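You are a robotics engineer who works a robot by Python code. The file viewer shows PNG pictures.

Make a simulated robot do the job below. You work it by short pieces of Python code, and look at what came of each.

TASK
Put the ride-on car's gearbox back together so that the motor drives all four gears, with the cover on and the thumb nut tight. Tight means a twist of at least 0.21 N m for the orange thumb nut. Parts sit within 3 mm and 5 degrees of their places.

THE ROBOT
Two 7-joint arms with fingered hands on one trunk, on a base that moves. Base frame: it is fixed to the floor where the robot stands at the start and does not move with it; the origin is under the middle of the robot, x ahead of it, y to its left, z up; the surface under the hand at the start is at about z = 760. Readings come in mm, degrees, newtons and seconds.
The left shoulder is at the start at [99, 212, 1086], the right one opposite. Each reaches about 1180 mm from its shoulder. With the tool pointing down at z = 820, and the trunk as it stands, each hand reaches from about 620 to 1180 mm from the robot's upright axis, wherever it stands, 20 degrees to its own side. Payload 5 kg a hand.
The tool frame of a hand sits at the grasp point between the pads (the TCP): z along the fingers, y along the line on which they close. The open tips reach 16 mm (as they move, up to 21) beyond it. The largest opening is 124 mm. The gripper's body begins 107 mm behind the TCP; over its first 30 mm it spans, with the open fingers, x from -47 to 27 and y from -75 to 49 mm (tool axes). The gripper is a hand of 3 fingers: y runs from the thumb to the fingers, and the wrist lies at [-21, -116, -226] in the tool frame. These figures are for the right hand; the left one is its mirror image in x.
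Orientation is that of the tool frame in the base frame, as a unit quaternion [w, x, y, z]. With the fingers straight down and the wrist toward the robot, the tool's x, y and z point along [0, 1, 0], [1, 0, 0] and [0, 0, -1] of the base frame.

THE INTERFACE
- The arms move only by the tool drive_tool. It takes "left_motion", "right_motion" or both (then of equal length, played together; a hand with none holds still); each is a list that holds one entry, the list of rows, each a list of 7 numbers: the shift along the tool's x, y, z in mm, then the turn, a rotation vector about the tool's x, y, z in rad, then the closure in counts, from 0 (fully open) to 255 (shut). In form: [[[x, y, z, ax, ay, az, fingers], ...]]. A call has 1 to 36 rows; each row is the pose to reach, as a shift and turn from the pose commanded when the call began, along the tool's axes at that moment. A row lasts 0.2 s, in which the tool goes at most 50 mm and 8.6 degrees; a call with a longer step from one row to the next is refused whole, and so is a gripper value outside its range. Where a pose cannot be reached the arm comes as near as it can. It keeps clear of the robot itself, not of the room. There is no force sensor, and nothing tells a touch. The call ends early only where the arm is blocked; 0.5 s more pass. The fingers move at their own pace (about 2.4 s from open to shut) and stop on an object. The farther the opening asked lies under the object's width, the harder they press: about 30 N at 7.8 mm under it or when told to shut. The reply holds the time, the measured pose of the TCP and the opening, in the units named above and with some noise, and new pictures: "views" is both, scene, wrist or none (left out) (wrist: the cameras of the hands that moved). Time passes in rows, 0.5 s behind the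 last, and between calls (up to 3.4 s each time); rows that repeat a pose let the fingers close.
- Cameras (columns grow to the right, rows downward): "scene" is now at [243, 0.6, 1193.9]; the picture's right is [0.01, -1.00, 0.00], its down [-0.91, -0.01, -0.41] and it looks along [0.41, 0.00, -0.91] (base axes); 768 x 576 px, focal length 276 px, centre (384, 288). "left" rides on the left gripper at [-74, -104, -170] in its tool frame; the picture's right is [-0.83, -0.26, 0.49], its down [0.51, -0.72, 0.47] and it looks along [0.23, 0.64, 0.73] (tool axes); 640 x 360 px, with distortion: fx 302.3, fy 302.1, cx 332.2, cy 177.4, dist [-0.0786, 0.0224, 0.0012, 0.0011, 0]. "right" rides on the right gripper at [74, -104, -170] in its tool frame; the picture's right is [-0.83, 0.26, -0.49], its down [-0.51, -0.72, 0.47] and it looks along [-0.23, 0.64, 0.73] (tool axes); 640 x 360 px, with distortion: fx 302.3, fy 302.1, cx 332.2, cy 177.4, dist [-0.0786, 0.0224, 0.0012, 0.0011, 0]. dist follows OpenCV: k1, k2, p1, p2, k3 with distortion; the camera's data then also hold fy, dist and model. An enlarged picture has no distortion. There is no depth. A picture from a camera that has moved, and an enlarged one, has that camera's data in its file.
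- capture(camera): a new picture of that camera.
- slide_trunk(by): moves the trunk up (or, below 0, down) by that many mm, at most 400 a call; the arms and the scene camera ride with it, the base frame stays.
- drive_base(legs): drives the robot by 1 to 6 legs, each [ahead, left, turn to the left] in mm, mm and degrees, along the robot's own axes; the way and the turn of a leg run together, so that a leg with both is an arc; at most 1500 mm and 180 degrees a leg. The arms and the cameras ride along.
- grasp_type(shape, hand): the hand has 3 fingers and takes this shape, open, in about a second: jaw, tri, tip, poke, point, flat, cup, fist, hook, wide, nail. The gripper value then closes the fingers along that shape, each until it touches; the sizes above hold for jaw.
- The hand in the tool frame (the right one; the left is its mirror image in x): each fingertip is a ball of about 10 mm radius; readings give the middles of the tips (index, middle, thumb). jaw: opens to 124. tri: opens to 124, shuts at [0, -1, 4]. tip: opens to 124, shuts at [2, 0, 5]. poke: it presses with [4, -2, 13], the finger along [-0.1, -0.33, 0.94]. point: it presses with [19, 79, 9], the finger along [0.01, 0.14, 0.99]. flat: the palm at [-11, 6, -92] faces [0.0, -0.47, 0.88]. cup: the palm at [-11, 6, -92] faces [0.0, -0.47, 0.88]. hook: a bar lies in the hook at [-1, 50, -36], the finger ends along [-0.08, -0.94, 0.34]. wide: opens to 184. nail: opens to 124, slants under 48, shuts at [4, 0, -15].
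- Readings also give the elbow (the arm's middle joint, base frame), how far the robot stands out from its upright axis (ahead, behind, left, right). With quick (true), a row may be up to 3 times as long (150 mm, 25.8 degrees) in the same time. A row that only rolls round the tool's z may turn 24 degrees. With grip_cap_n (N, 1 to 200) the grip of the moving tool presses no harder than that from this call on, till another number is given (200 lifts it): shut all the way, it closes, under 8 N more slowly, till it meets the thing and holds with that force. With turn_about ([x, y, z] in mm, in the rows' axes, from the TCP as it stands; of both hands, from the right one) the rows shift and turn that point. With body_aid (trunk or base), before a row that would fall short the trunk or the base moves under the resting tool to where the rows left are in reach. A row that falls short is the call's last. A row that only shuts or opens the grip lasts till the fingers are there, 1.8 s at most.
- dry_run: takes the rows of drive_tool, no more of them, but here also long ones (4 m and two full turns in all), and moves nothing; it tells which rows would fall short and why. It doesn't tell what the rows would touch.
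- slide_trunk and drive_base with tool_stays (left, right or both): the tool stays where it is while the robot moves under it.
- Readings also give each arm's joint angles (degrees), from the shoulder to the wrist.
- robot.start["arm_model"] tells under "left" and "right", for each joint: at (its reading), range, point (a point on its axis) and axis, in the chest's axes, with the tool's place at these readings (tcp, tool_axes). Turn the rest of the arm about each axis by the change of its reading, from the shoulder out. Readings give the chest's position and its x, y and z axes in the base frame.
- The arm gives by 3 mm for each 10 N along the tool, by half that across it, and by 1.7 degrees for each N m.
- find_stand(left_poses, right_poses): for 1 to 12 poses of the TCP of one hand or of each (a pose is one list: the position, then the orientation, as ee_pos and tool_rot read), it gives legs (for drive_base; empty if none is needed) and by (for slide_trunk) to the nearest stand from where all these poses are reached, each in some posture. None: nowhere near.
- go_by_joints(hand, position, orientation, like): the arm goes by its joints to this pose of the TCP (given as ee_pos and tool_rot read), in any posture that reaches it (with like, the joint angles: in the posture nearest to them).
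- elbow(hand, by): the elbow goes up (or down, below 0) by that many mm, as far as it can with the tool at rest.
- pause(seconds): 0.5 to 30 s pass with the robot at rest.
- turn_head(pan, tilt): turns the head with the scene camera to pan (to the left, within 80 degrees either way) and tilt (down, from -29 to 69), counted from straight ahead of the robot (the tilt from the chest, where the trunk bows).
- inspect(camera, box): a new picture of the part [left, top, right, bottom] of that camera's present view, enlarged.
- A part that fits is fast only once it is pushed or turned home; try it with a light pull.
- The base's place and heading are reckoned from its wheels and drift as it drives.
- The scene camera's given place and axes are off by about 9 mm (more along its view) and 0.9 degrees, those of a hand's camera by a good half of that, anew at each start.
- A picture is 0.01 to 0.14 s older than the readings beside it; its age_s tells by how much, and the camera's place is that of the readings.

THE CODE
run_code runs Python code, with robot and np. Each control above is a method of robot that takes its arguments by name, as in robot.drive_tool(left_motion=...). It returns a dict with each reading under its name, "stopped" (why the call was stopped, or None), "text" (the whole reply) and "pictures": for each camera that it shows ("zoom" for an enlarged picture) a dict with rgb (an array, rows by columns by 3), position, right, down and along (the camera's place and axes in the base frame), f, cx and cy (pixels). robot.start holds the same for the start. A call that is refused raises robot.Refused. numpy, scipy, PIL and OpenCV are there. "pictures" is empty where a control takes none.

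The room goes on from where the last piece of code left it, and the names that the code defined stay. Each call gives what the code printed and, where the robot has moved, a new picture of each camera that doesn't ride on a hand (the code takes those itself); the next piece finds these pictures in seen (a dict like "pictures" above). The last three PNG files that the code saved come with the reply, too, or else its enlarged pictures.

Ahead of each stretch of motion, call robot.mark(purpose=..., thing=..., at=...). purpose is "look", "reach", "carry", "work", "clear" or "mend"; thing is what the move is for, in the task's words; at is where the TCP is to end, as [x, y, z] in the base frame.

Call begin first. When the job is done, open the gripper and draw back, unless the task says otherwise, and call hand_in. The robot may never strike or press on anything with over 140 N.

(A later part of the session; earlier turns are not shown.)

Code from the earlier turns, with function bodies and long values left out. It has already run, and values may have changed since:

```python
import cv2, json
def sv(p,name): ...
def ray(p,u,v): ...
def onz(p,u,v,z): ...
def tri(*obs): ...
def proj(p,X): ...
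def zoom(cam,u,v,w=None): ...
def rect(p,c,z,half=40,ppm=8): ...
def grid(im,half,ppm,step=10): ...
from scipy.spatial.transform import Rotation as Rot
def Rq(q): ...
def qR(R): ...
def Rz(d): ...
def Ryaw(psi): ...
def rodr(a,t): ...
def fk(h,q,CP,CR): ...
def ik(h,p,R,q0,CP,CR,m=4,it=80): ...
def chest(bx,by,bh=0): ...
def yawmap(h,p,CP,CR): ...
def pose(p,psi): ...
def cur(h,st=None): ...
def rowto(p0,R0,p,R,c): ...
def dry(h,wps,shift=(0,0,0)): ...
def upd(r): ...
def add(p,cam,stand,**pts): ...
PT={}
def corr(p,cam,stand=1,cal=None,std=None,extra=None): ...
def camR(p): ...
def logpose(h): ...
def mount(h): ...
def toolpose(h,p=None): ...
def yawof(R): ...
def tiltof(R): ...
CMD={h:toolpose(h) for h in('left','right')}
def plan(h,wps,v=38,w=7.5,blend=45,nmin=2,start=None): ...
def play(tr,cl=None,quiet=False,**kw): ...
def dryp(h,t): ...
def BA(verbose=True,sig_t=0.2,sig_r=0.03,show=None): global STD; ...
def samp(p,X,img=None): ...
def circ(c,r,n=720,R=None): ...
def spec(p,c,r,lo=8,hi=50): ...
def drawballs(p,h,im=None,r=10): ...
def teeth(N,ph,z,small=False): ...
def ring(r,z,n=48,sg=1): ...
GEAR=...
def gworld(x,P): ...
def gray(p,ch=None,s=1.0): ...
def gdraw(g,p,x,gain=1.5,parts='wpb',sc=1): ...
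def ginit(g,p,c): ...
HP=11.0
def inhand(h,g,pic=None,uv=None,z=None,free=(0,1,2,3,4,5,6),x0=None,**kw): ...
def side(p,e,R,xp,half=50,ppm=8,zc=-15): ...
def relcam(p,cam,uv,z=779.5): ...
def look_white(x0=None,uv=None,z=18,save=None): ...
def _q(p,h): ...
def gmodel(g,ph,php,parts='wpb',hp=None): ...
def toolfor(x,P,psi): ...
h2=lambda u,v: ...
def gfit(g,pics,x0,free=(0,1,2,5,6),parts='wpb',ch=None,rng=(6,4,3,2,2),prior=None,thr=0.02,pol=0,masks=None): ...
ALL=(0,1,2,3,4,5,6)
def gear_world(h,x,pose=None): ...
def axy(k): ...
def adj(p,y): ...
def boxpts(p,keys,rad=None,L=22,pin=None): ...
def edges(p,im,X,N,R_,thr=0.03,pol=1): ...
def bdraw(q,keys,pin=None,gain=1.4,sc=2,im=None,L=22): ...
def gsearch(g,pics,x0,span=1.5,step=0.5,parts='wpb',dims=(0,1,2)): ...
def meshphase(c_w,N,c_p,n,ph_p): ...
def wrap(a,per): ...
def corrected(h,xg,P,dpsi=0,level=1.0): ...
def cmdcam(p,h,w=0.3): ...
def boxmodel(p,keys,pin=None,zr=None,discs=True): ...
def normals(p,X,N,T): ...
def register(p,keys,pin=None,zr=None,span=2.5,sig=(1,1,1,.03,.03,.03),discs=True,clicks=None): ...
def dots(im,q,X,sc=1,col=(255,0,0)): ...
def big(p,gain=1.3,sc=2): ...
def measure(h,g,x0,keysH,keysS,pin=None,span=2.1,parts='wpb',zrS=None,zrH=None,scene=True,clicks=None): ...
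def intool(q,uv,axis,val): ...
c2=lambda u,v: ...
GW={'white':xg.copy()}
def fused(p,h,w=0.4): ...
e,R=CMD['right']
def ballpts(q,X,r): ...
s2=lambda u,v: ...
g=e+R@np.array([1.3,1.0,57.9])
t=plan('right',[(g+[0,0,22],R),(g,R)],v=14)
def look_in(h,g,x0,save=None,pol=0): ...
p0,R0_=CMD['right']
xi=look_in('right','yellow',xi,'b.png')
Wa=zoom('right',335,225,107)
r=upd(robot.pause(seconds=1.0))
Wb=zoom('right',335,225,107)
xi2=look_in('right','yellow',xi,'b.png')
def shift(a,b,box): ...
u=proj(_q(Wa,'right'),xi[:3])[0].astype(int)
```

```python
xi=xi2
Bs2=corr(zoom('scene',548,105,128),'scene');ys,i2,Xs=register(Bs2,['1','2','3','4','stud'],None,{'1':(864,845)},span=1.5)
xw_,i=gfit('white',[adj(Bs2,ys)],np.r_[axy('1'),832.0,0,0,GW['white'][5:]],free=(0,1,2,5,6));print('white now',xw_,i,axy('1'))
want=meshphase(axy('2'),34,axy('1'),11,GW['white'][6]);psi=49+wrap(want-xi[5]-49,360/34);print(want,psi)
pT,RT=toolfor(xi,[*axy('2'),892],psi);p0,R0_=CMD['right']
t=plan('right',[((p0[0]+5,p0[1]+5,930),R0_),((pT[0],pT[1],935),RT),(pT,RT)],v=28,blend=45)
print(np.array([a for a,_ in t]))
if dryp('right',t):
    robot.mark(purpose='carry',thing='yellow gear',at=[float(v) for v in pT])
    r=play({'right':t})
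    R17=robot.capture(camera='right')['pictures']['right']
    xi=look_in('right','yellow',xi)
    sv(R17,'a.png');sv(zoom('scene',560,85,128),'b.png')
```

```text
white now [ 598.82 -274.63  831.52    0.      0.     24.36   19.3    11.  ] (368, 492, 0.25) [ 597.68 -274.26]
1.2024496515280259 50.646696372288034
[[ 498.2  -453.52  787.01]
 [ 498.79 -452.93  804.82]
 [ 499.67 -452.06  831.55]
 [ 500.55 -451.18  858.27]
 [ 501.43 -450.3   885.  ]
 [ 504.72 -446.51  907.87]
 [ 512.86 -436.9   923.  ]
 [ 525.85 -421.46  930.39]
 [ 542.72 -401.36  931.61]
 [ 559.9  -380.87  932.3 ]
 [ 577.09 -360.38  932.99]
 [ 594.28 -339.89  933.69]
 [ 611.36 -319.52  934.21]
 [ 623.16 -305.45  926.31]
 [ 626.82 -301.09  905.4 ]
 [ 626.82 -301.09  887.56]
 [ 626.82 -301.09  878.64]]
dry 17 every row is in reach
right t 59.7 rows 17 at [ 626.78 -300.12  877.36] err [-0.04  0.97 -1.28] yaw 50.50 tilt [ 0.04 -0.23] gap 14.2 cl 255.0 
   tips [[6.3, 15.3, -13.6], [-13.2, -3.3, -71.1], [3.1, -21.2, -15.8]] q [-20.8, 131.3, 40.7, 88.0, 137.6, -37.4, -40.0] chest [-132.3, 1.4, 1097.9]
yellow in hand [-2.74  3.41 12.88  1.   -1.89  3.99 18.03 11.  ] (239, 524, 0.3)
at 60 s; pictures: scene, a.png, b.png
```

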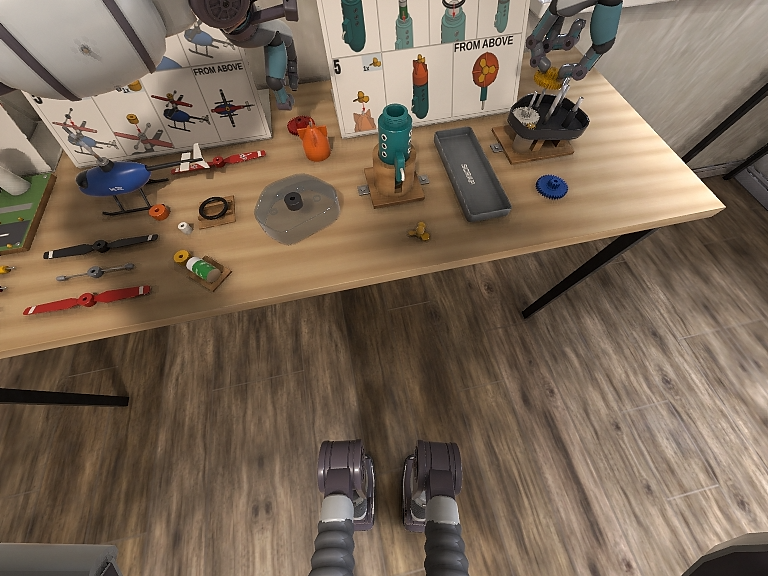

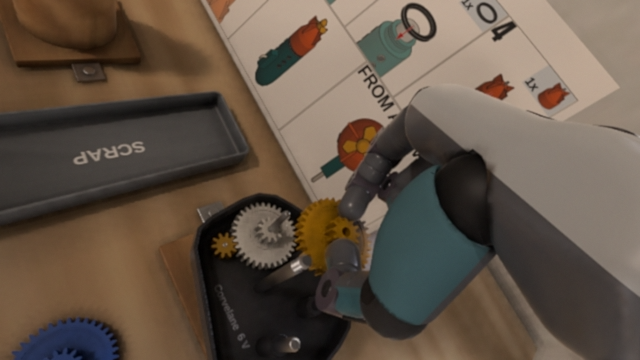

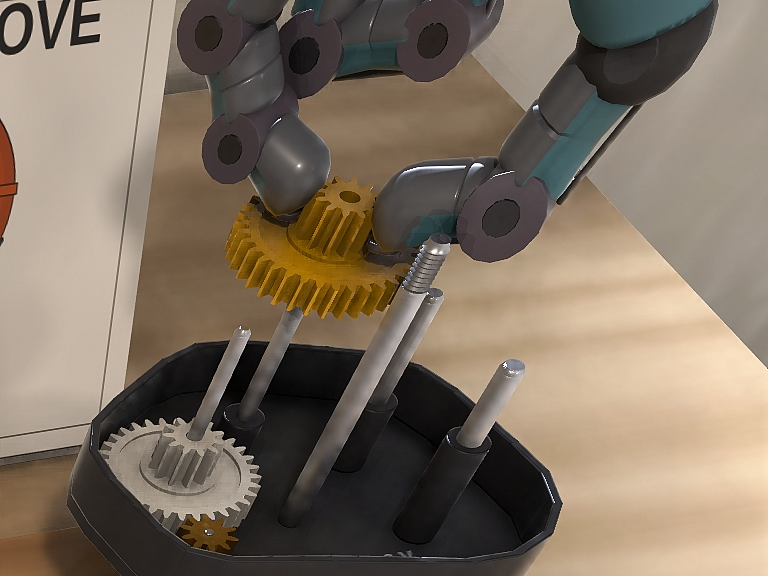

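```python
x0=gear_world('right',xi)
xg=measure('right','yellow',x0,['1','4','stud'],['1','2','3','4','stud'],None,zrS={'1':(865,845),'2':(855,830)},zrH={'1':(865,845)})
print('off',xg[:2]-axy('2'),'phase',wrap(xg[5]-want,360/34))
```

```text
reg hand [ 0.91 -0.07 -1.44  0.    0.   -0.  ] {'1': '32/40', '4': '33/36', 'd4': '14/24', 'stud': '34/52', 'dstud': '21/24'}
reg scene [ 0.05 -0.   -0.28  0.    0.   -0.  ] {'1': '40/40', '2': '49/50', '3': '26/50', 'd3': '20/24', '4': '30/36', 'd4': '22/24', 'stud': '51/52', 'dstud': '20/24'}
joint [ 622.76 -300.78  890.17    1.87   -0.48   54.47   68.36   11.  ] (466, 1048, 0.3)
hand  [ 623.08 -300.69  889.68    1.9    -0.57   54.48   68.28   11.  ] (197, 524, 0.36)
off [-0.12 -0.07] phase 0.3275233579113044
at 60 s; pictures: a.png, b.png, c.png
```

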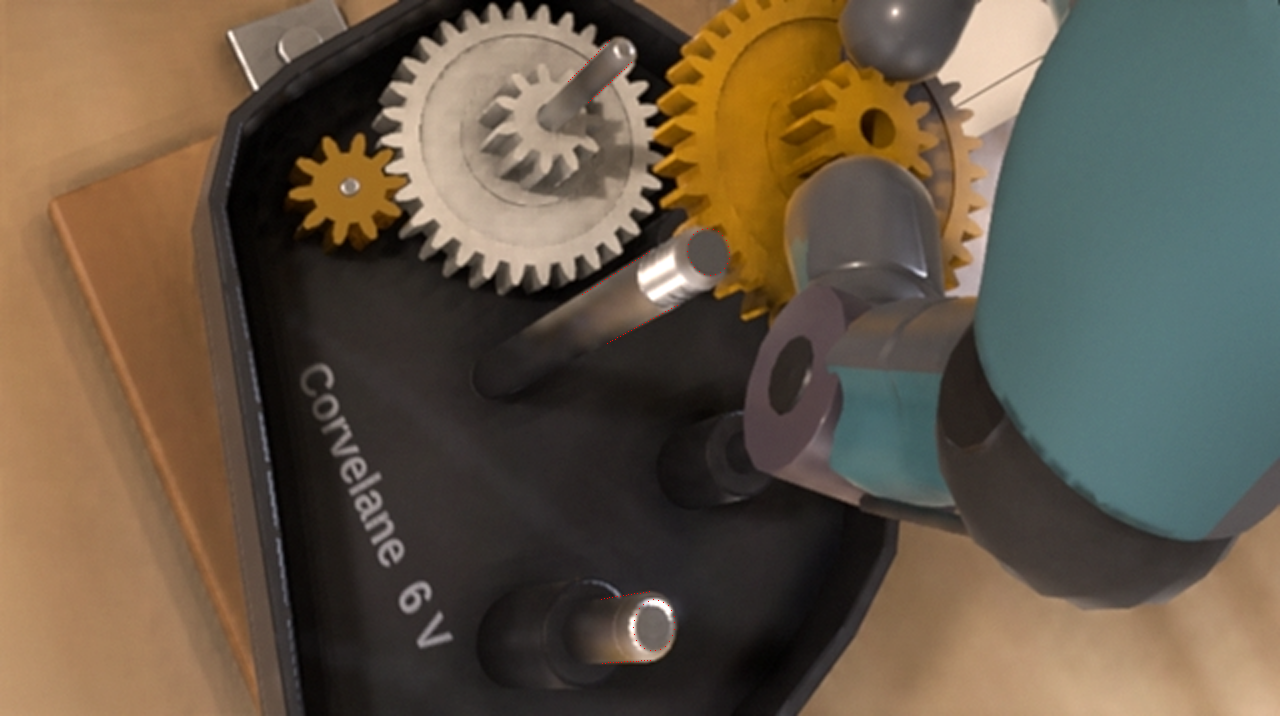

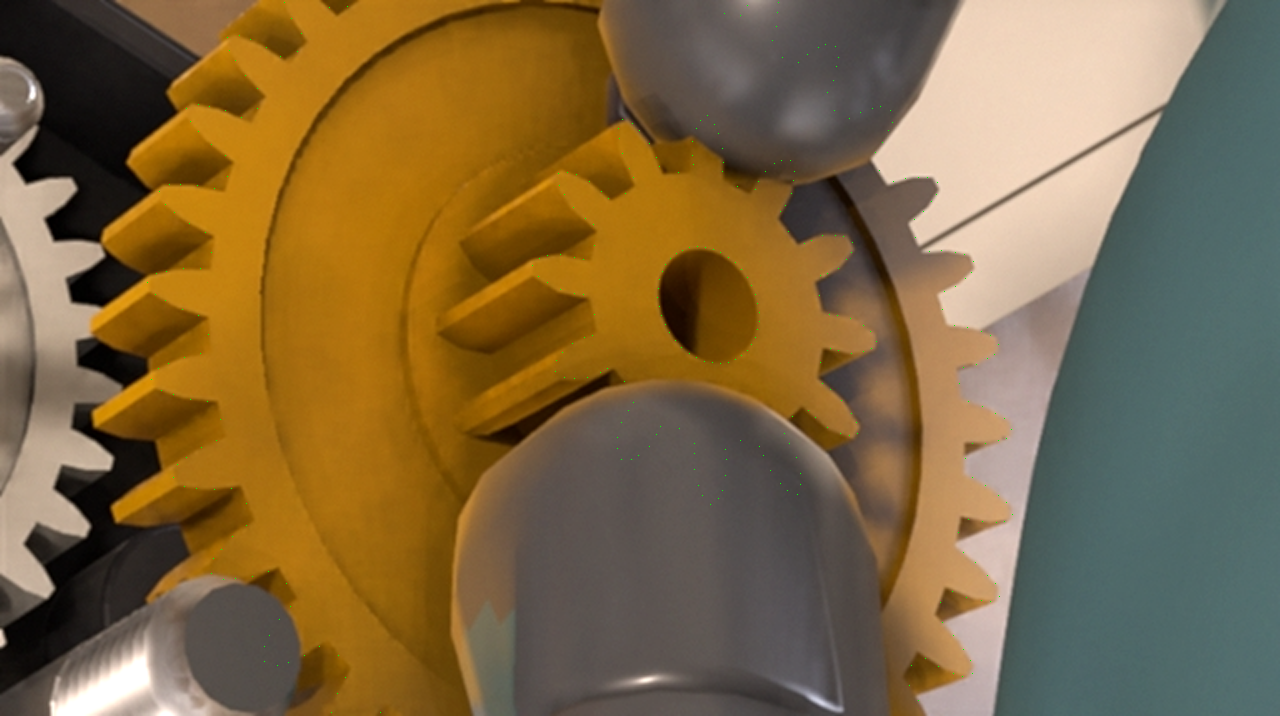

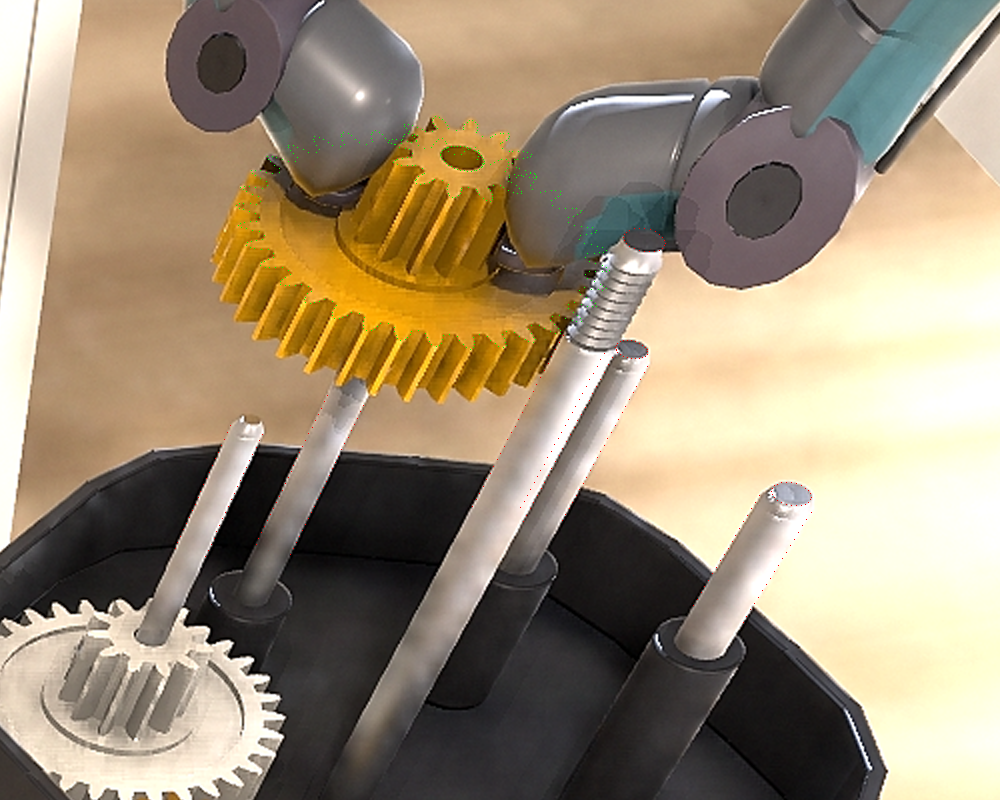

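```python
dpsi=-wrap(xg[5]-want,360/34)
p1,R1_=corrected('right',xg,[*axy('2'),888.0],dpsi);p2=p1-[0,0,7]
robot.mark(purpose='carry',thing='yellow gear',at=[float(v) for v in p2])
e0,R0_=CMD['right'];Rm=Rot.from_matrix(np.array([R0_,R1_])).mean().as_matrix()
r=play({'right':[((e0+p1)/2,Rm),(p1,R1_),(p1-[0,0,1.5],R1_),(p1-[0,0,3.5],R1_),(p2,R1_)]})
xg=measure('right','yellow',[*axy('2'),881,0,0,xg[5]+dpsi,xg[6]+dpsi,11],['1','4','stud'],['1','3','4','stud'],None,zrS={'1':(865,845),'stud':(870,835)},zrH={'1':(865,845)})
print('off',xg[:2]-axy('2'),'phase',wrap(xg[5]-want,360/34))
```

```text
right t 61.1 rows 5 at [ 627.86 -302.    867.87] err [ 1.02 -0.58 -1.59] yaw 50.39 tilt [-0.48 -2.63] gap 14.3 cl 255.0 
   tips [[6.3, 15.3, -13.6], [-13.2, -3.3, -71.1], [3.1, -21.2, -15.8]] q [-20.4, 132.7, 39.1, 88.2, 136.0, -37.0, -38.4] chest [-132.2, 1.4, 1097.9]
reg hand [ 0.48  1.64 -0.63  0.    0.    0.  ] {'1': '34/40', '4': '30/36', 'd4': '16/24', 'stud': '31/52', 'dstud': '15/24'}
reg scene [-0.21  0.06 -0.22 -0.    0.    0.  ] {'1': '40/40', '3': '24/50', 'd3': '21/24', '4': '28/36', 'd4': '20/24', 'stud': '70/70'}
joint [ 622.47 -300.06  881.79   -1.51   -0.54   54.59   68.77   11.  ] (399, 1048, 0.32)
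hand  [ 622.85 -299.98  881.11   -1.9    -0.77   54.83   68.79   11.  ] (193, 524, 0.29)
off [-0.42  0.65] phase 0.44786538483148153
at 61 s; pictures: scene, a.png, b.png, c.png
```

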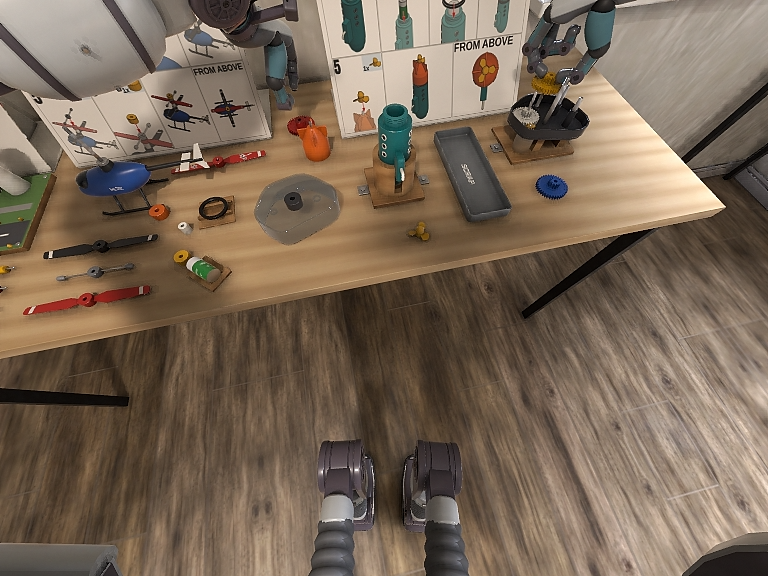

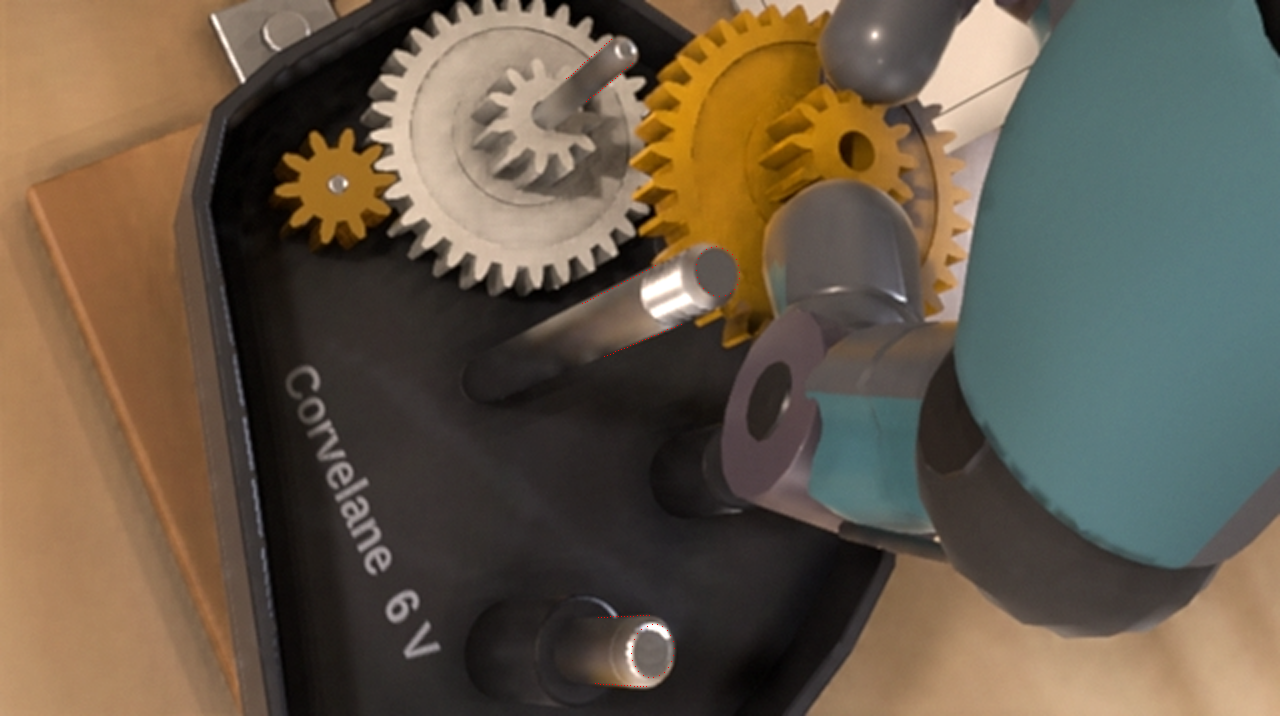

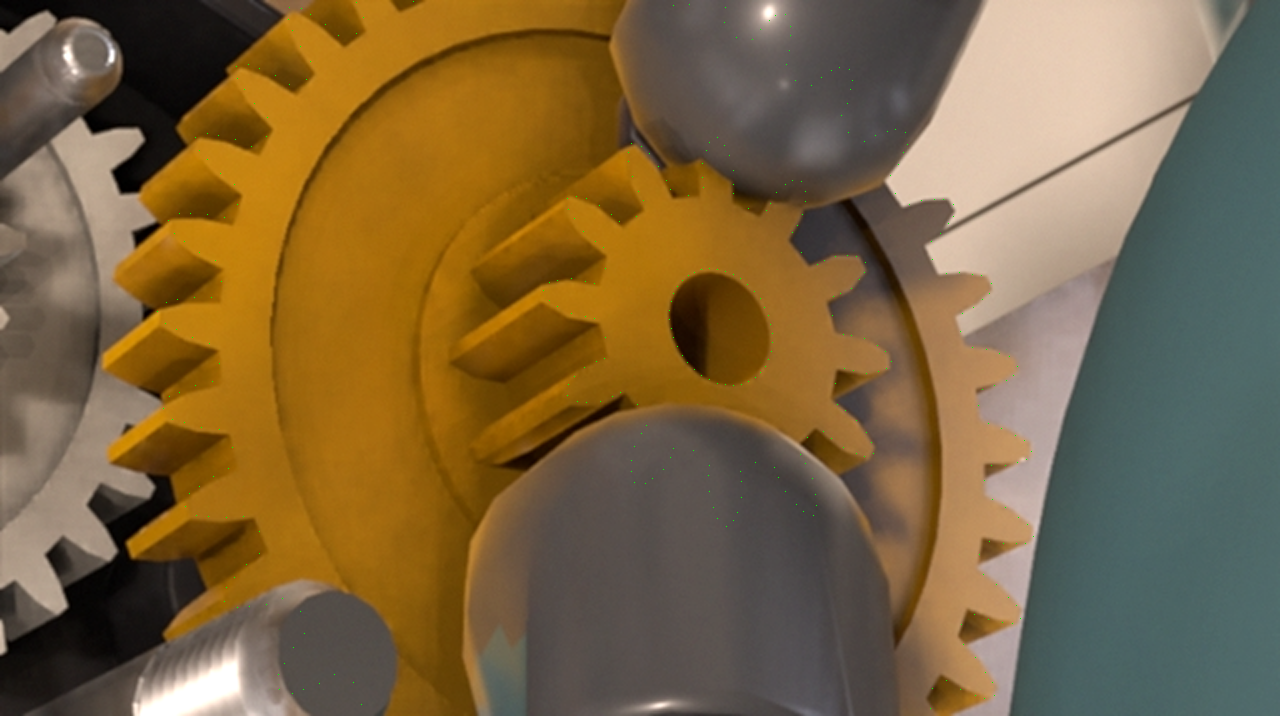

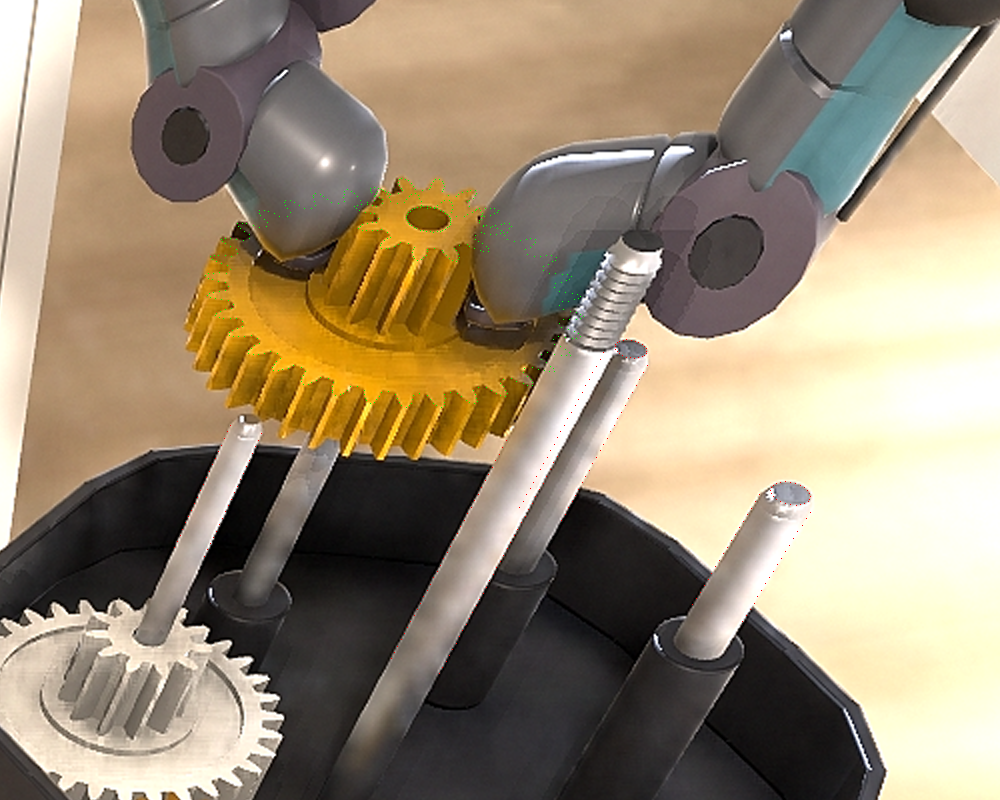

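```python
dpsi=-wrap(xg[5]-want,360/34)
p1,R1_=corrected('right',xg,[*axy('2'),853.0],dpsi,level=0.5)
e0,R0_=CMD['right'];pa=p1.copy();pa[2]=e0[2]-3
t=[(pa,R1_)]+plan('right',[(p1,R1_)],v=7,start=(pa,R1_))
robot.mark(purpose='carry',thing='yellow gear',at=[float(v) for v in p1])
r=play({'right':t})
xg=measure('right','yellow',[*axy('2'),853,0,0,xg[5]+dpsi,xg[6]+dpsi,11],['1','4','stud'],['1','4','stud'],None,zrS={'1':(865,845),'stud':(870,835)},zrH={'1':(865,845)})
print('off',xg[:2]-axy('2'),'phase',wrap(xg[5]-want,360/34))
```

```text
right t 62.8 rows 7 at [ 627.6  -303.24  842.23] err [ 0.41 -1.29  1.6 ] yaw 50.02 tilt [-0.52 -1.65] gap 14.2 cl 255.0 
   tips [[5.7, 15.3, -14.0], [-13.2, -3.3, -71.1], [3.1, -21.2, -15.8]] q [-23.2, 132.1, 39.9, 88.0, 135.9, -35.0, -39.2] chest [-132.3, 1.5, 1097.9]
reg hand [-0.09  1.   -0.04  0.    0.   -0.  ] {'1': '31/40', '4': '14/36', 'd4': '18/24', 'stud': '33/52', 'dstud': '16/24'}
reg scene [-0.04  0.11 -0.12 -0.    0.    0.  ] {'1': '40/40', '4': '32/36', 'd4': '22/24', 'stud': '67/70'}
joint [ 622.46 -301.04  854.54    0.39   -0.57   53.79   67.85   11.  ] (374, 1048, 0.46)
hand  [ 622.91 -300.91  853.9     0.2    -0.33   53.83   67.89   11.  ] (189, 524, 0.27)
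off [-0.43 -0.33] phase -0.35105591413242276
at 63 s; pictures: scene, a.png, b.png, c.png
```

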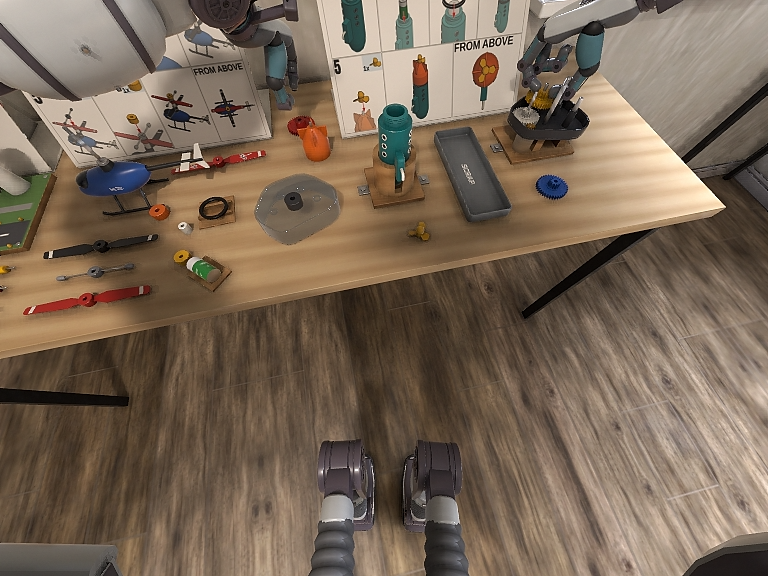

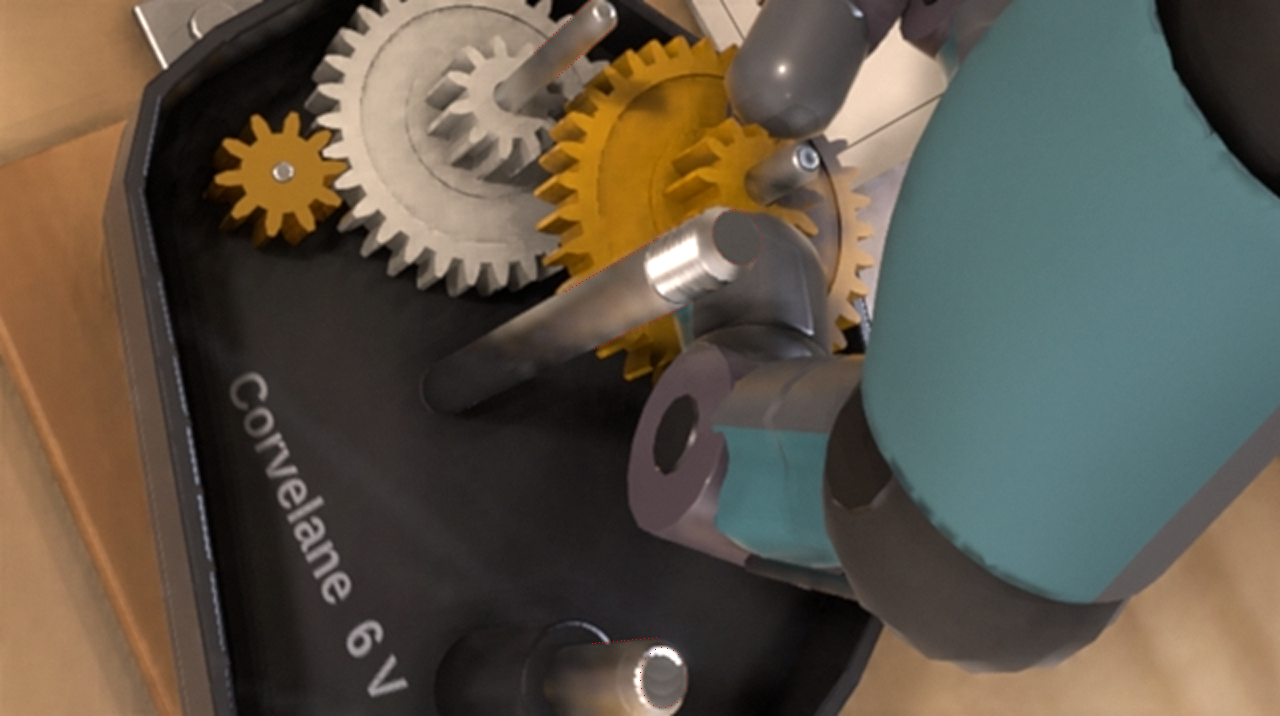

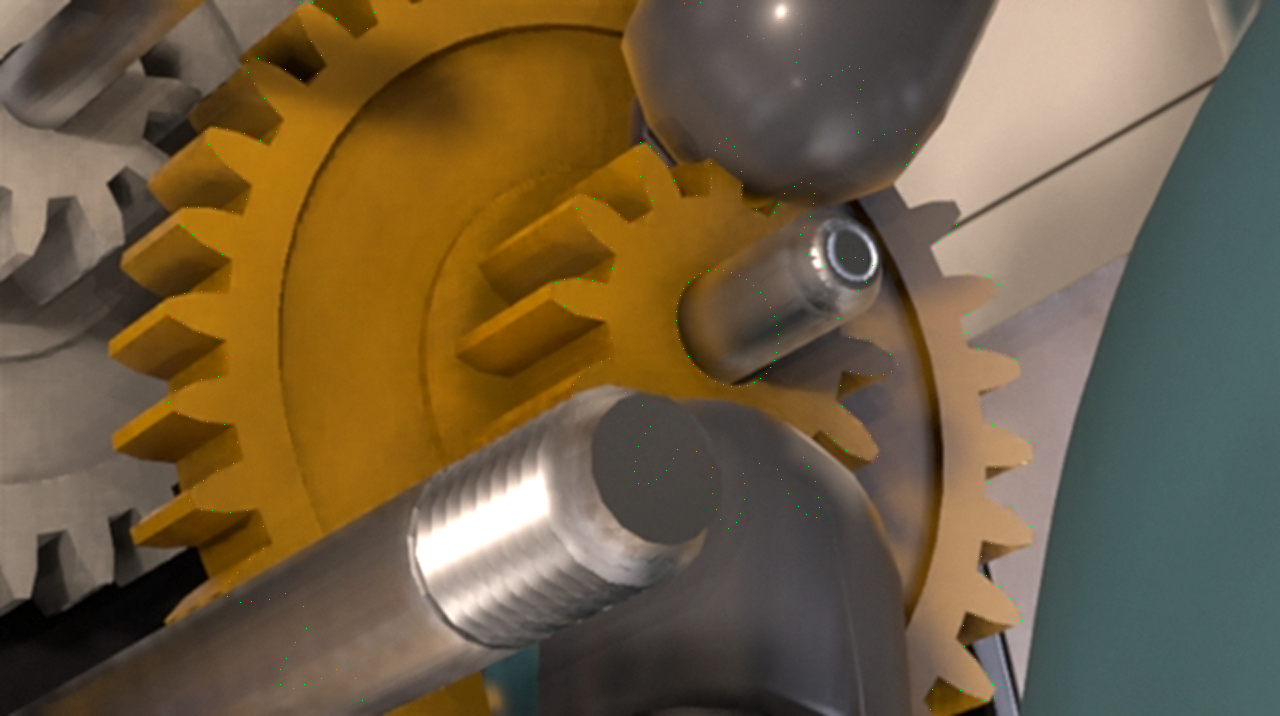

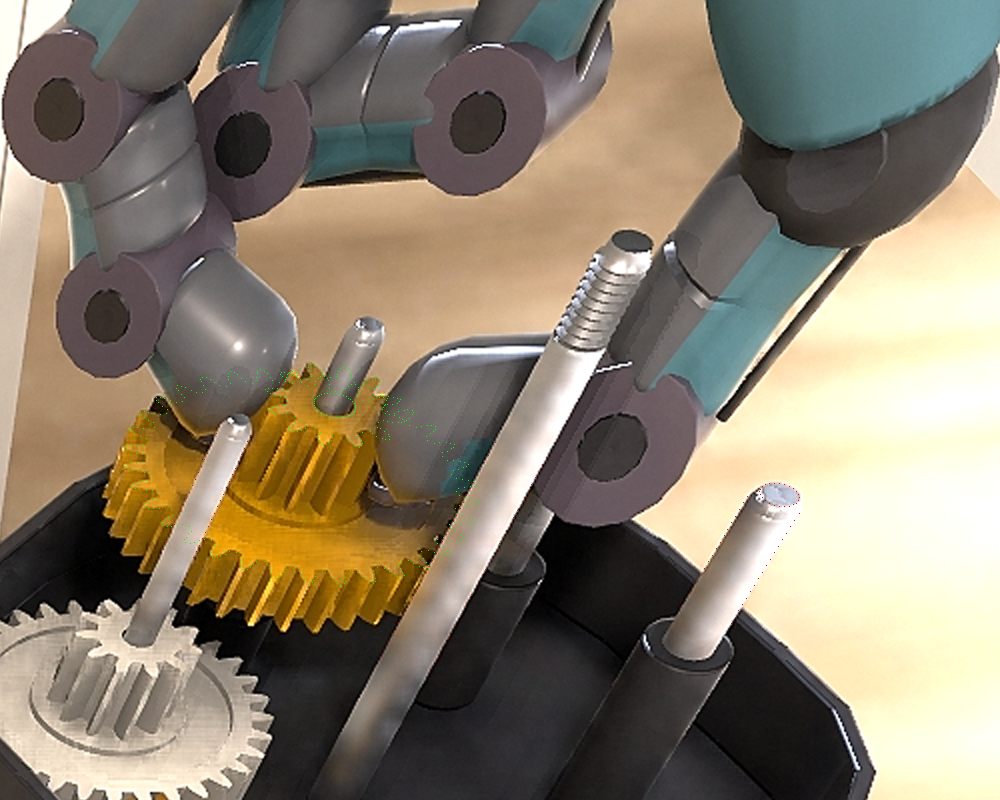

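```python
p1,R1_=corrected('right',xg,[*(xg[:2]+[0.15,0.1]),844.0],0.25,level=0)
robot.mark(purpose='carry',thing='yellow gear',at=[float(v) for v in p1])
r=play({'right':[(p1+[0,0,d],R1_) for d in (9,7,5,2.5,0)]})
xg=measure('right','yellow',[*axy('2'),844,0,0,xg[5]+.25,xg[6]+.25,11],['1','4','stud'],['1','4','stud'],None,zrS={'1':(865,845),'stud':(870,835)},zrH={'1':(865,845)})
print('off',xg[:2]-axy('2'),'phase',wrap(xg[5]-want,360/34))
if xg[2]<847:
    robot.mark(purpose='clear',thing='yellow gear',at=[float(v) for v in p1])
    r=play({'right':[(p1,R1_)]*2},{'right':188})
    xg=measure('right','yellow',[*axy('2'),842.3,0,0,xg[5],xg[6],11],['1','4','stud'],['1','4','stud'],None,zrS={'1':(865,845),'stud':(870,835)},zrH={'1':(865,845)})
    print('off',xg[:2]-axy('2'),'phase',wrap(xg[5]-want,360/34))
```

```text
right t 64.1 rows 5 at [ 628.47 -303.13  829.38] err [ 1.12 -1.31 -0.7 ] yaw 49.95 tilt [-0.43 -1.55] gap 14.2 cl 255.0 
   tips [[5.7, 15.3, -14.0], [-13.2, -3.3, -71.1], [4.1, -19.7, -17.2]] q [-24.2, 132.0, 40.0, 87.9, 135.7, -34.2, -39.4] chest [-132.3, 1.4, 1097.9]
reg hand [-0.82  1.15 -0.21  0.    0.    0.  ] {'1': '29/40', '4': '17/36', 'd4': '11/24', 'stud': '29/52', 'dstud': '23/24'}
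reg scene [-0.06  0.15 -0.24 -0.    0.    0.  ] {'1': '40/40', '4': '32/36', 'd4': '21/24', 'stud': '69/70'}
joint [ 622.87 -300.82  842.37    1.     -0.98   53.4    67.53   11.  ] (446, 1048, 0.27)
hand  [ 622.75 -300.87  842.56    1.11   -1.09   53.38   67.51   11.  ] (175, 524, 0.28)
off [-0.01 -0.12] phase -0.7465908322647214
right t 65.8 rows 2 at [ 628.33 -303.1   829.37] err [ 0.99 -1.28 -0.72] yaw 49.96 tilt [-0.4  -1.53] gap 34.0 cl 188.0 
   tips [[3.8, 27.4, -14.1], [-12.8, -4.2, -57.6], [2.9, -27.9, -16.4]] q [-24.3, 132.0, 40.0, 88.0, 135.7, -34.2, -39.5] chest [-132.4, 1.5, 1097.9]
reg hand [-0.98  0.93 -0.3   0.    0.   -0.  ] {'1': '28/40', '4': '16/36', 'd4': '9/24', 'stud': '34/52', 'dstud': '23/24'}
reg scene [-0.12  0.07 -0.19 -0.    0.    0.  ] {'1': '40/40', '4': '28/36', 'd4': '19/24', 'stud': '70/70'}
joint [ 622.96 -300.82  842.23    0.04   -0.07   53.11   67.41   11.  ] (502, 1048, 0.26)
hand  [ 622.91 -300.83  842.3     0.13   -0.13   53.1    67.34   11.  ] (186, 524, 0.28)
off [ 0.08 -0.11] phase -1.0366572244565608
at 66 s; pictures: scene, a.png, b.png, c.png
```

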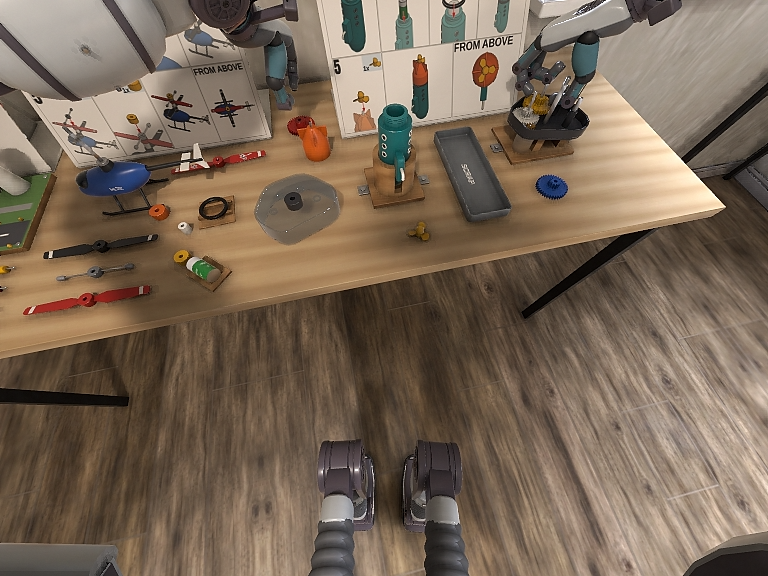

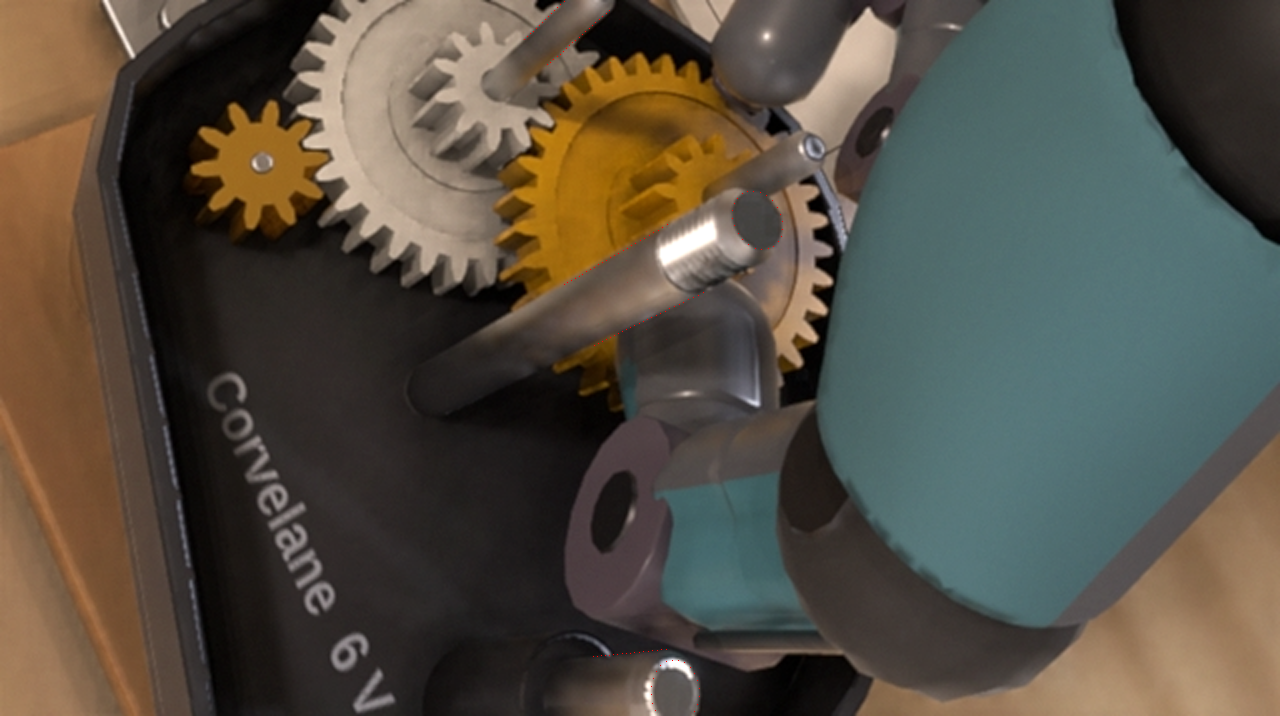

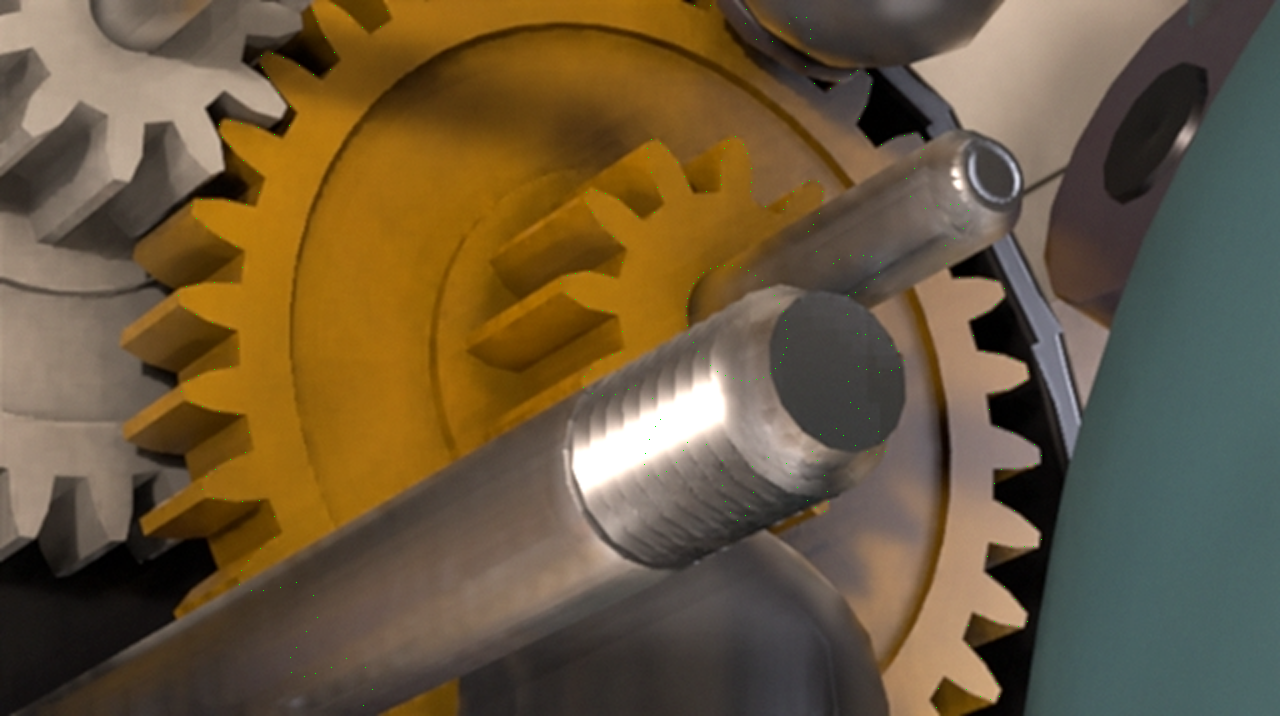

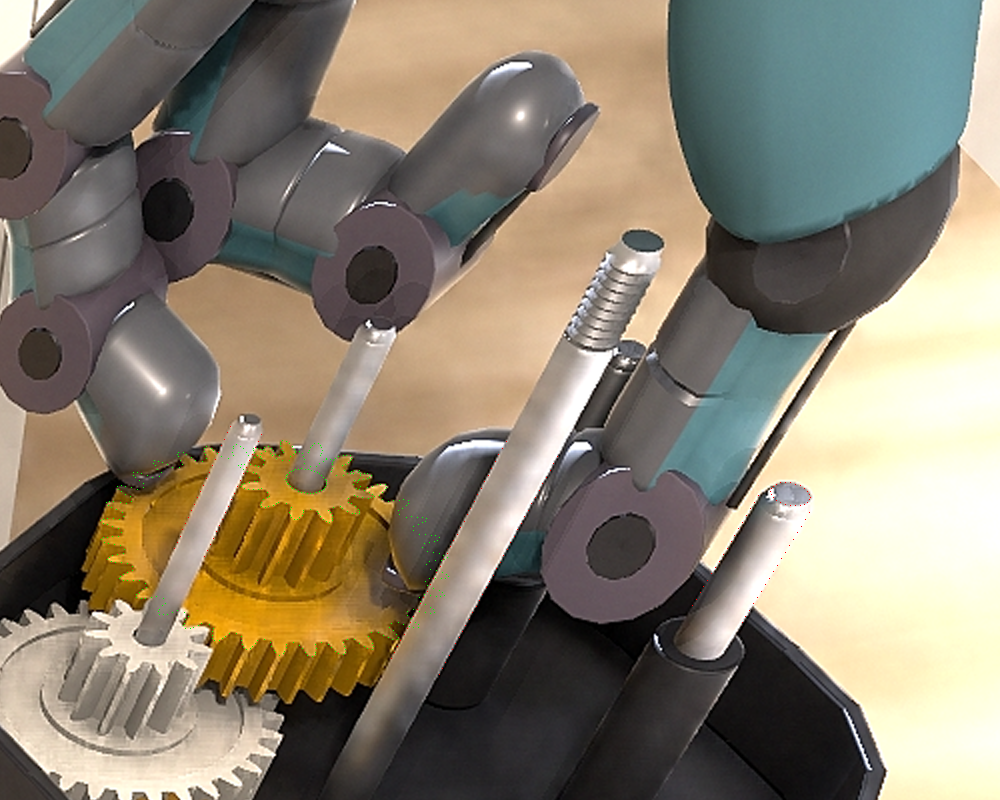

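```python
GW['yellow']=xg.copy()
p0,R0_=CMD['right'];blue=PT['blue'].copy()
g=blue-Rz(50)@np.array([-0.6,2.4,0])+[-0.1,0.1,0];g[2]=766.5
t=plan('right',[(p0+[0,0,100],R0_),((490,-322,925),50),((g[0],g[1],830),50),(g,50)],v=30,blend=35)
print(np.array([a for a,_ in t]))
if dryp('right',t):
    robot.mark(purpose='reach',thing='blue gear',at=[float(v) for v in g])
    r=play({'right':t},{'right':188})
    xi=look_in('right','blue',[-0.6,2.4,12.8],'a.png')
    sv(zoom('scene',560,178,80),'b.png')
```

```text
[[ 627.35 -301.82  839.65]
 [ 627.35 -301.82  858.78]
 [ 627.35 -301.82  887.47]
 [ 624.21 -302.28  912.87]
 [ 609.86 -304.39  926.51]
 [ 584.39 -308.13  928.5 ]
 [ 556.02 -312.3   927.45]
 [ 527.65 -316.47  926.39]
 [ 502.57 -320.1   921.03]
 [ 485.69 -322.41  904.91]
 [ 476.2  -323.52  879.07]
 [ 468.14 -324.41  851.58]
 [ 462.95 -324.98  823.66]
 [ 461.46 -325.15  795.19]
 [ 461.46 -325.15  776.06]
 [ 461.46 -325.15  766.5 ]]
dry 16 every row is in reach
right t 69.5 rows 16 at [ 463.15 -324.65  765.41] err [ 1.69  0.5  -1.09] yaw 49.81 tilt [-0.09 -0.23] gap 34.0 cl 188.0 
   tips [[3.8, 27.4, -14.1], [-12.8, -4.2, -57.6], [2.9, -27.9, -16.4]] q [-11.5, 118.3, 22.9, 112.5, 118.4, -22.7, -28.9] chest [-132.5, 1.5, 1098.0]
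blue in hand [-1.25  2.79 13.53  0.07 -0.38  2.61 22.59 11.  ] (302, 544, 0.26)
at 70 s; pictures: scene, a.png, b.png
```

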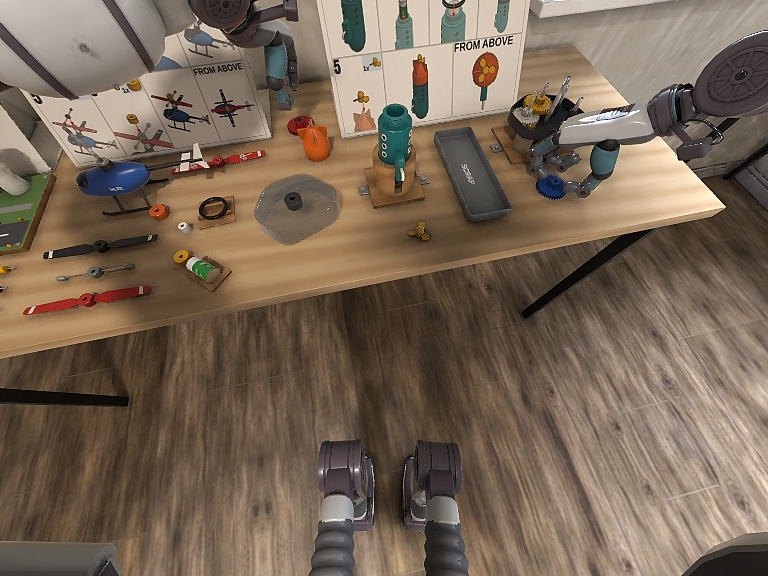

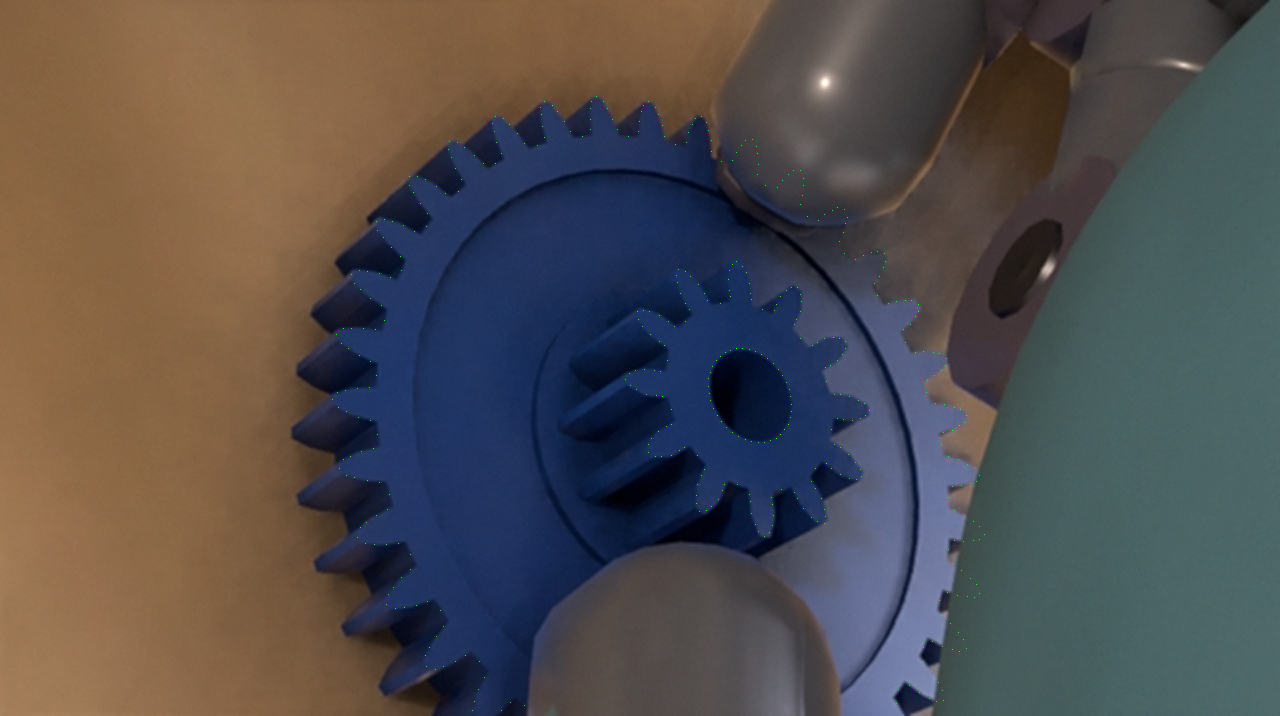

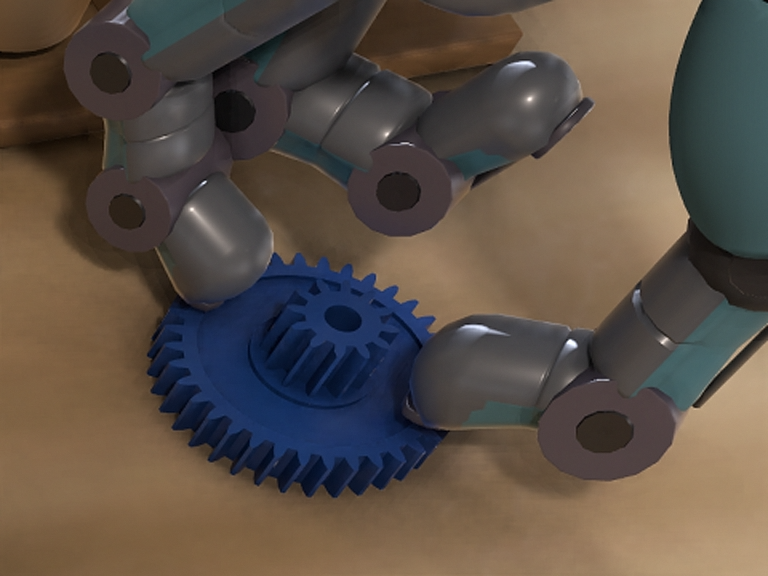

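```python
e,R=CMD['right'];g=e+R@np.array([0.3,-0.4,1.9])
robot.mark(purpose='reach',thing='blue gear',at=[float(v) for v in g])
r=play({'right':[(g,R)]*3},{'right':[188,255,255]},grip_cap_n=12)
xi=look_in('right','blue',[-2,2.8,14.5],'a.png')
p0,R0_=CMD['right']
if 13<r['right_finger_gap']<18:
    robot.mark(purpose='carry',thing='blue gear',at=[float(v) for v in p0+[0,0,14]])
    r=play({'right':[(p0+[0,0,d],R0_) for d in (0.4,1.2,3,7,14)]})
    xi=look_in('right','blue',xi,'b.png')
    sv(zoom('scene',560,175,80),'c.png')
```

```text
right t 71.2 rows 3 at [ 463.97 -324.86  764.88] err [3.   0.4  0.28] yaw 49.80 tilt [-0.04 -0.14] gap 16.0 cl 255.0 
   tips [[5.6, 16.1, -14.7], [-13.7, -3.8, -62.5], [3.8, -20.8, -16.5]] q [-11.6, 118.3, 23.0, 112.4, 118.4, -22.6, -28.9] chest [-132.4, 1.5, 1098.0]
blue in hand [-2.34  3.63 14.56  0.16 -0.11  9.58 19.4  11.  ] (273, 544, 0.26)
right t 72.8 rows 5 at [ 461.45 -325.91  778.31] err [ 0.48 -0.65 -0.29] yaw 49.83 tilt [-0.12 -0.17] gap 13.8 cl 255.0 
   tips [[5.4, 16.2, -14.0], [-13.4, -2.8, -71.1], [3.4, -19.7, -15.7]] q [-9.1, 118.1, 22.0, 113.1, 119.0, -23.8, -28.7] chest [-132.4, 0.0, 1097.7]
blue in hand [-2.6   3.73 12.6   1.02 -3.66  8.72 18.9  11.  ] (267, 544, 0.28)
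at 73 s; pictures: scene, a.png, b.png, c.png
```

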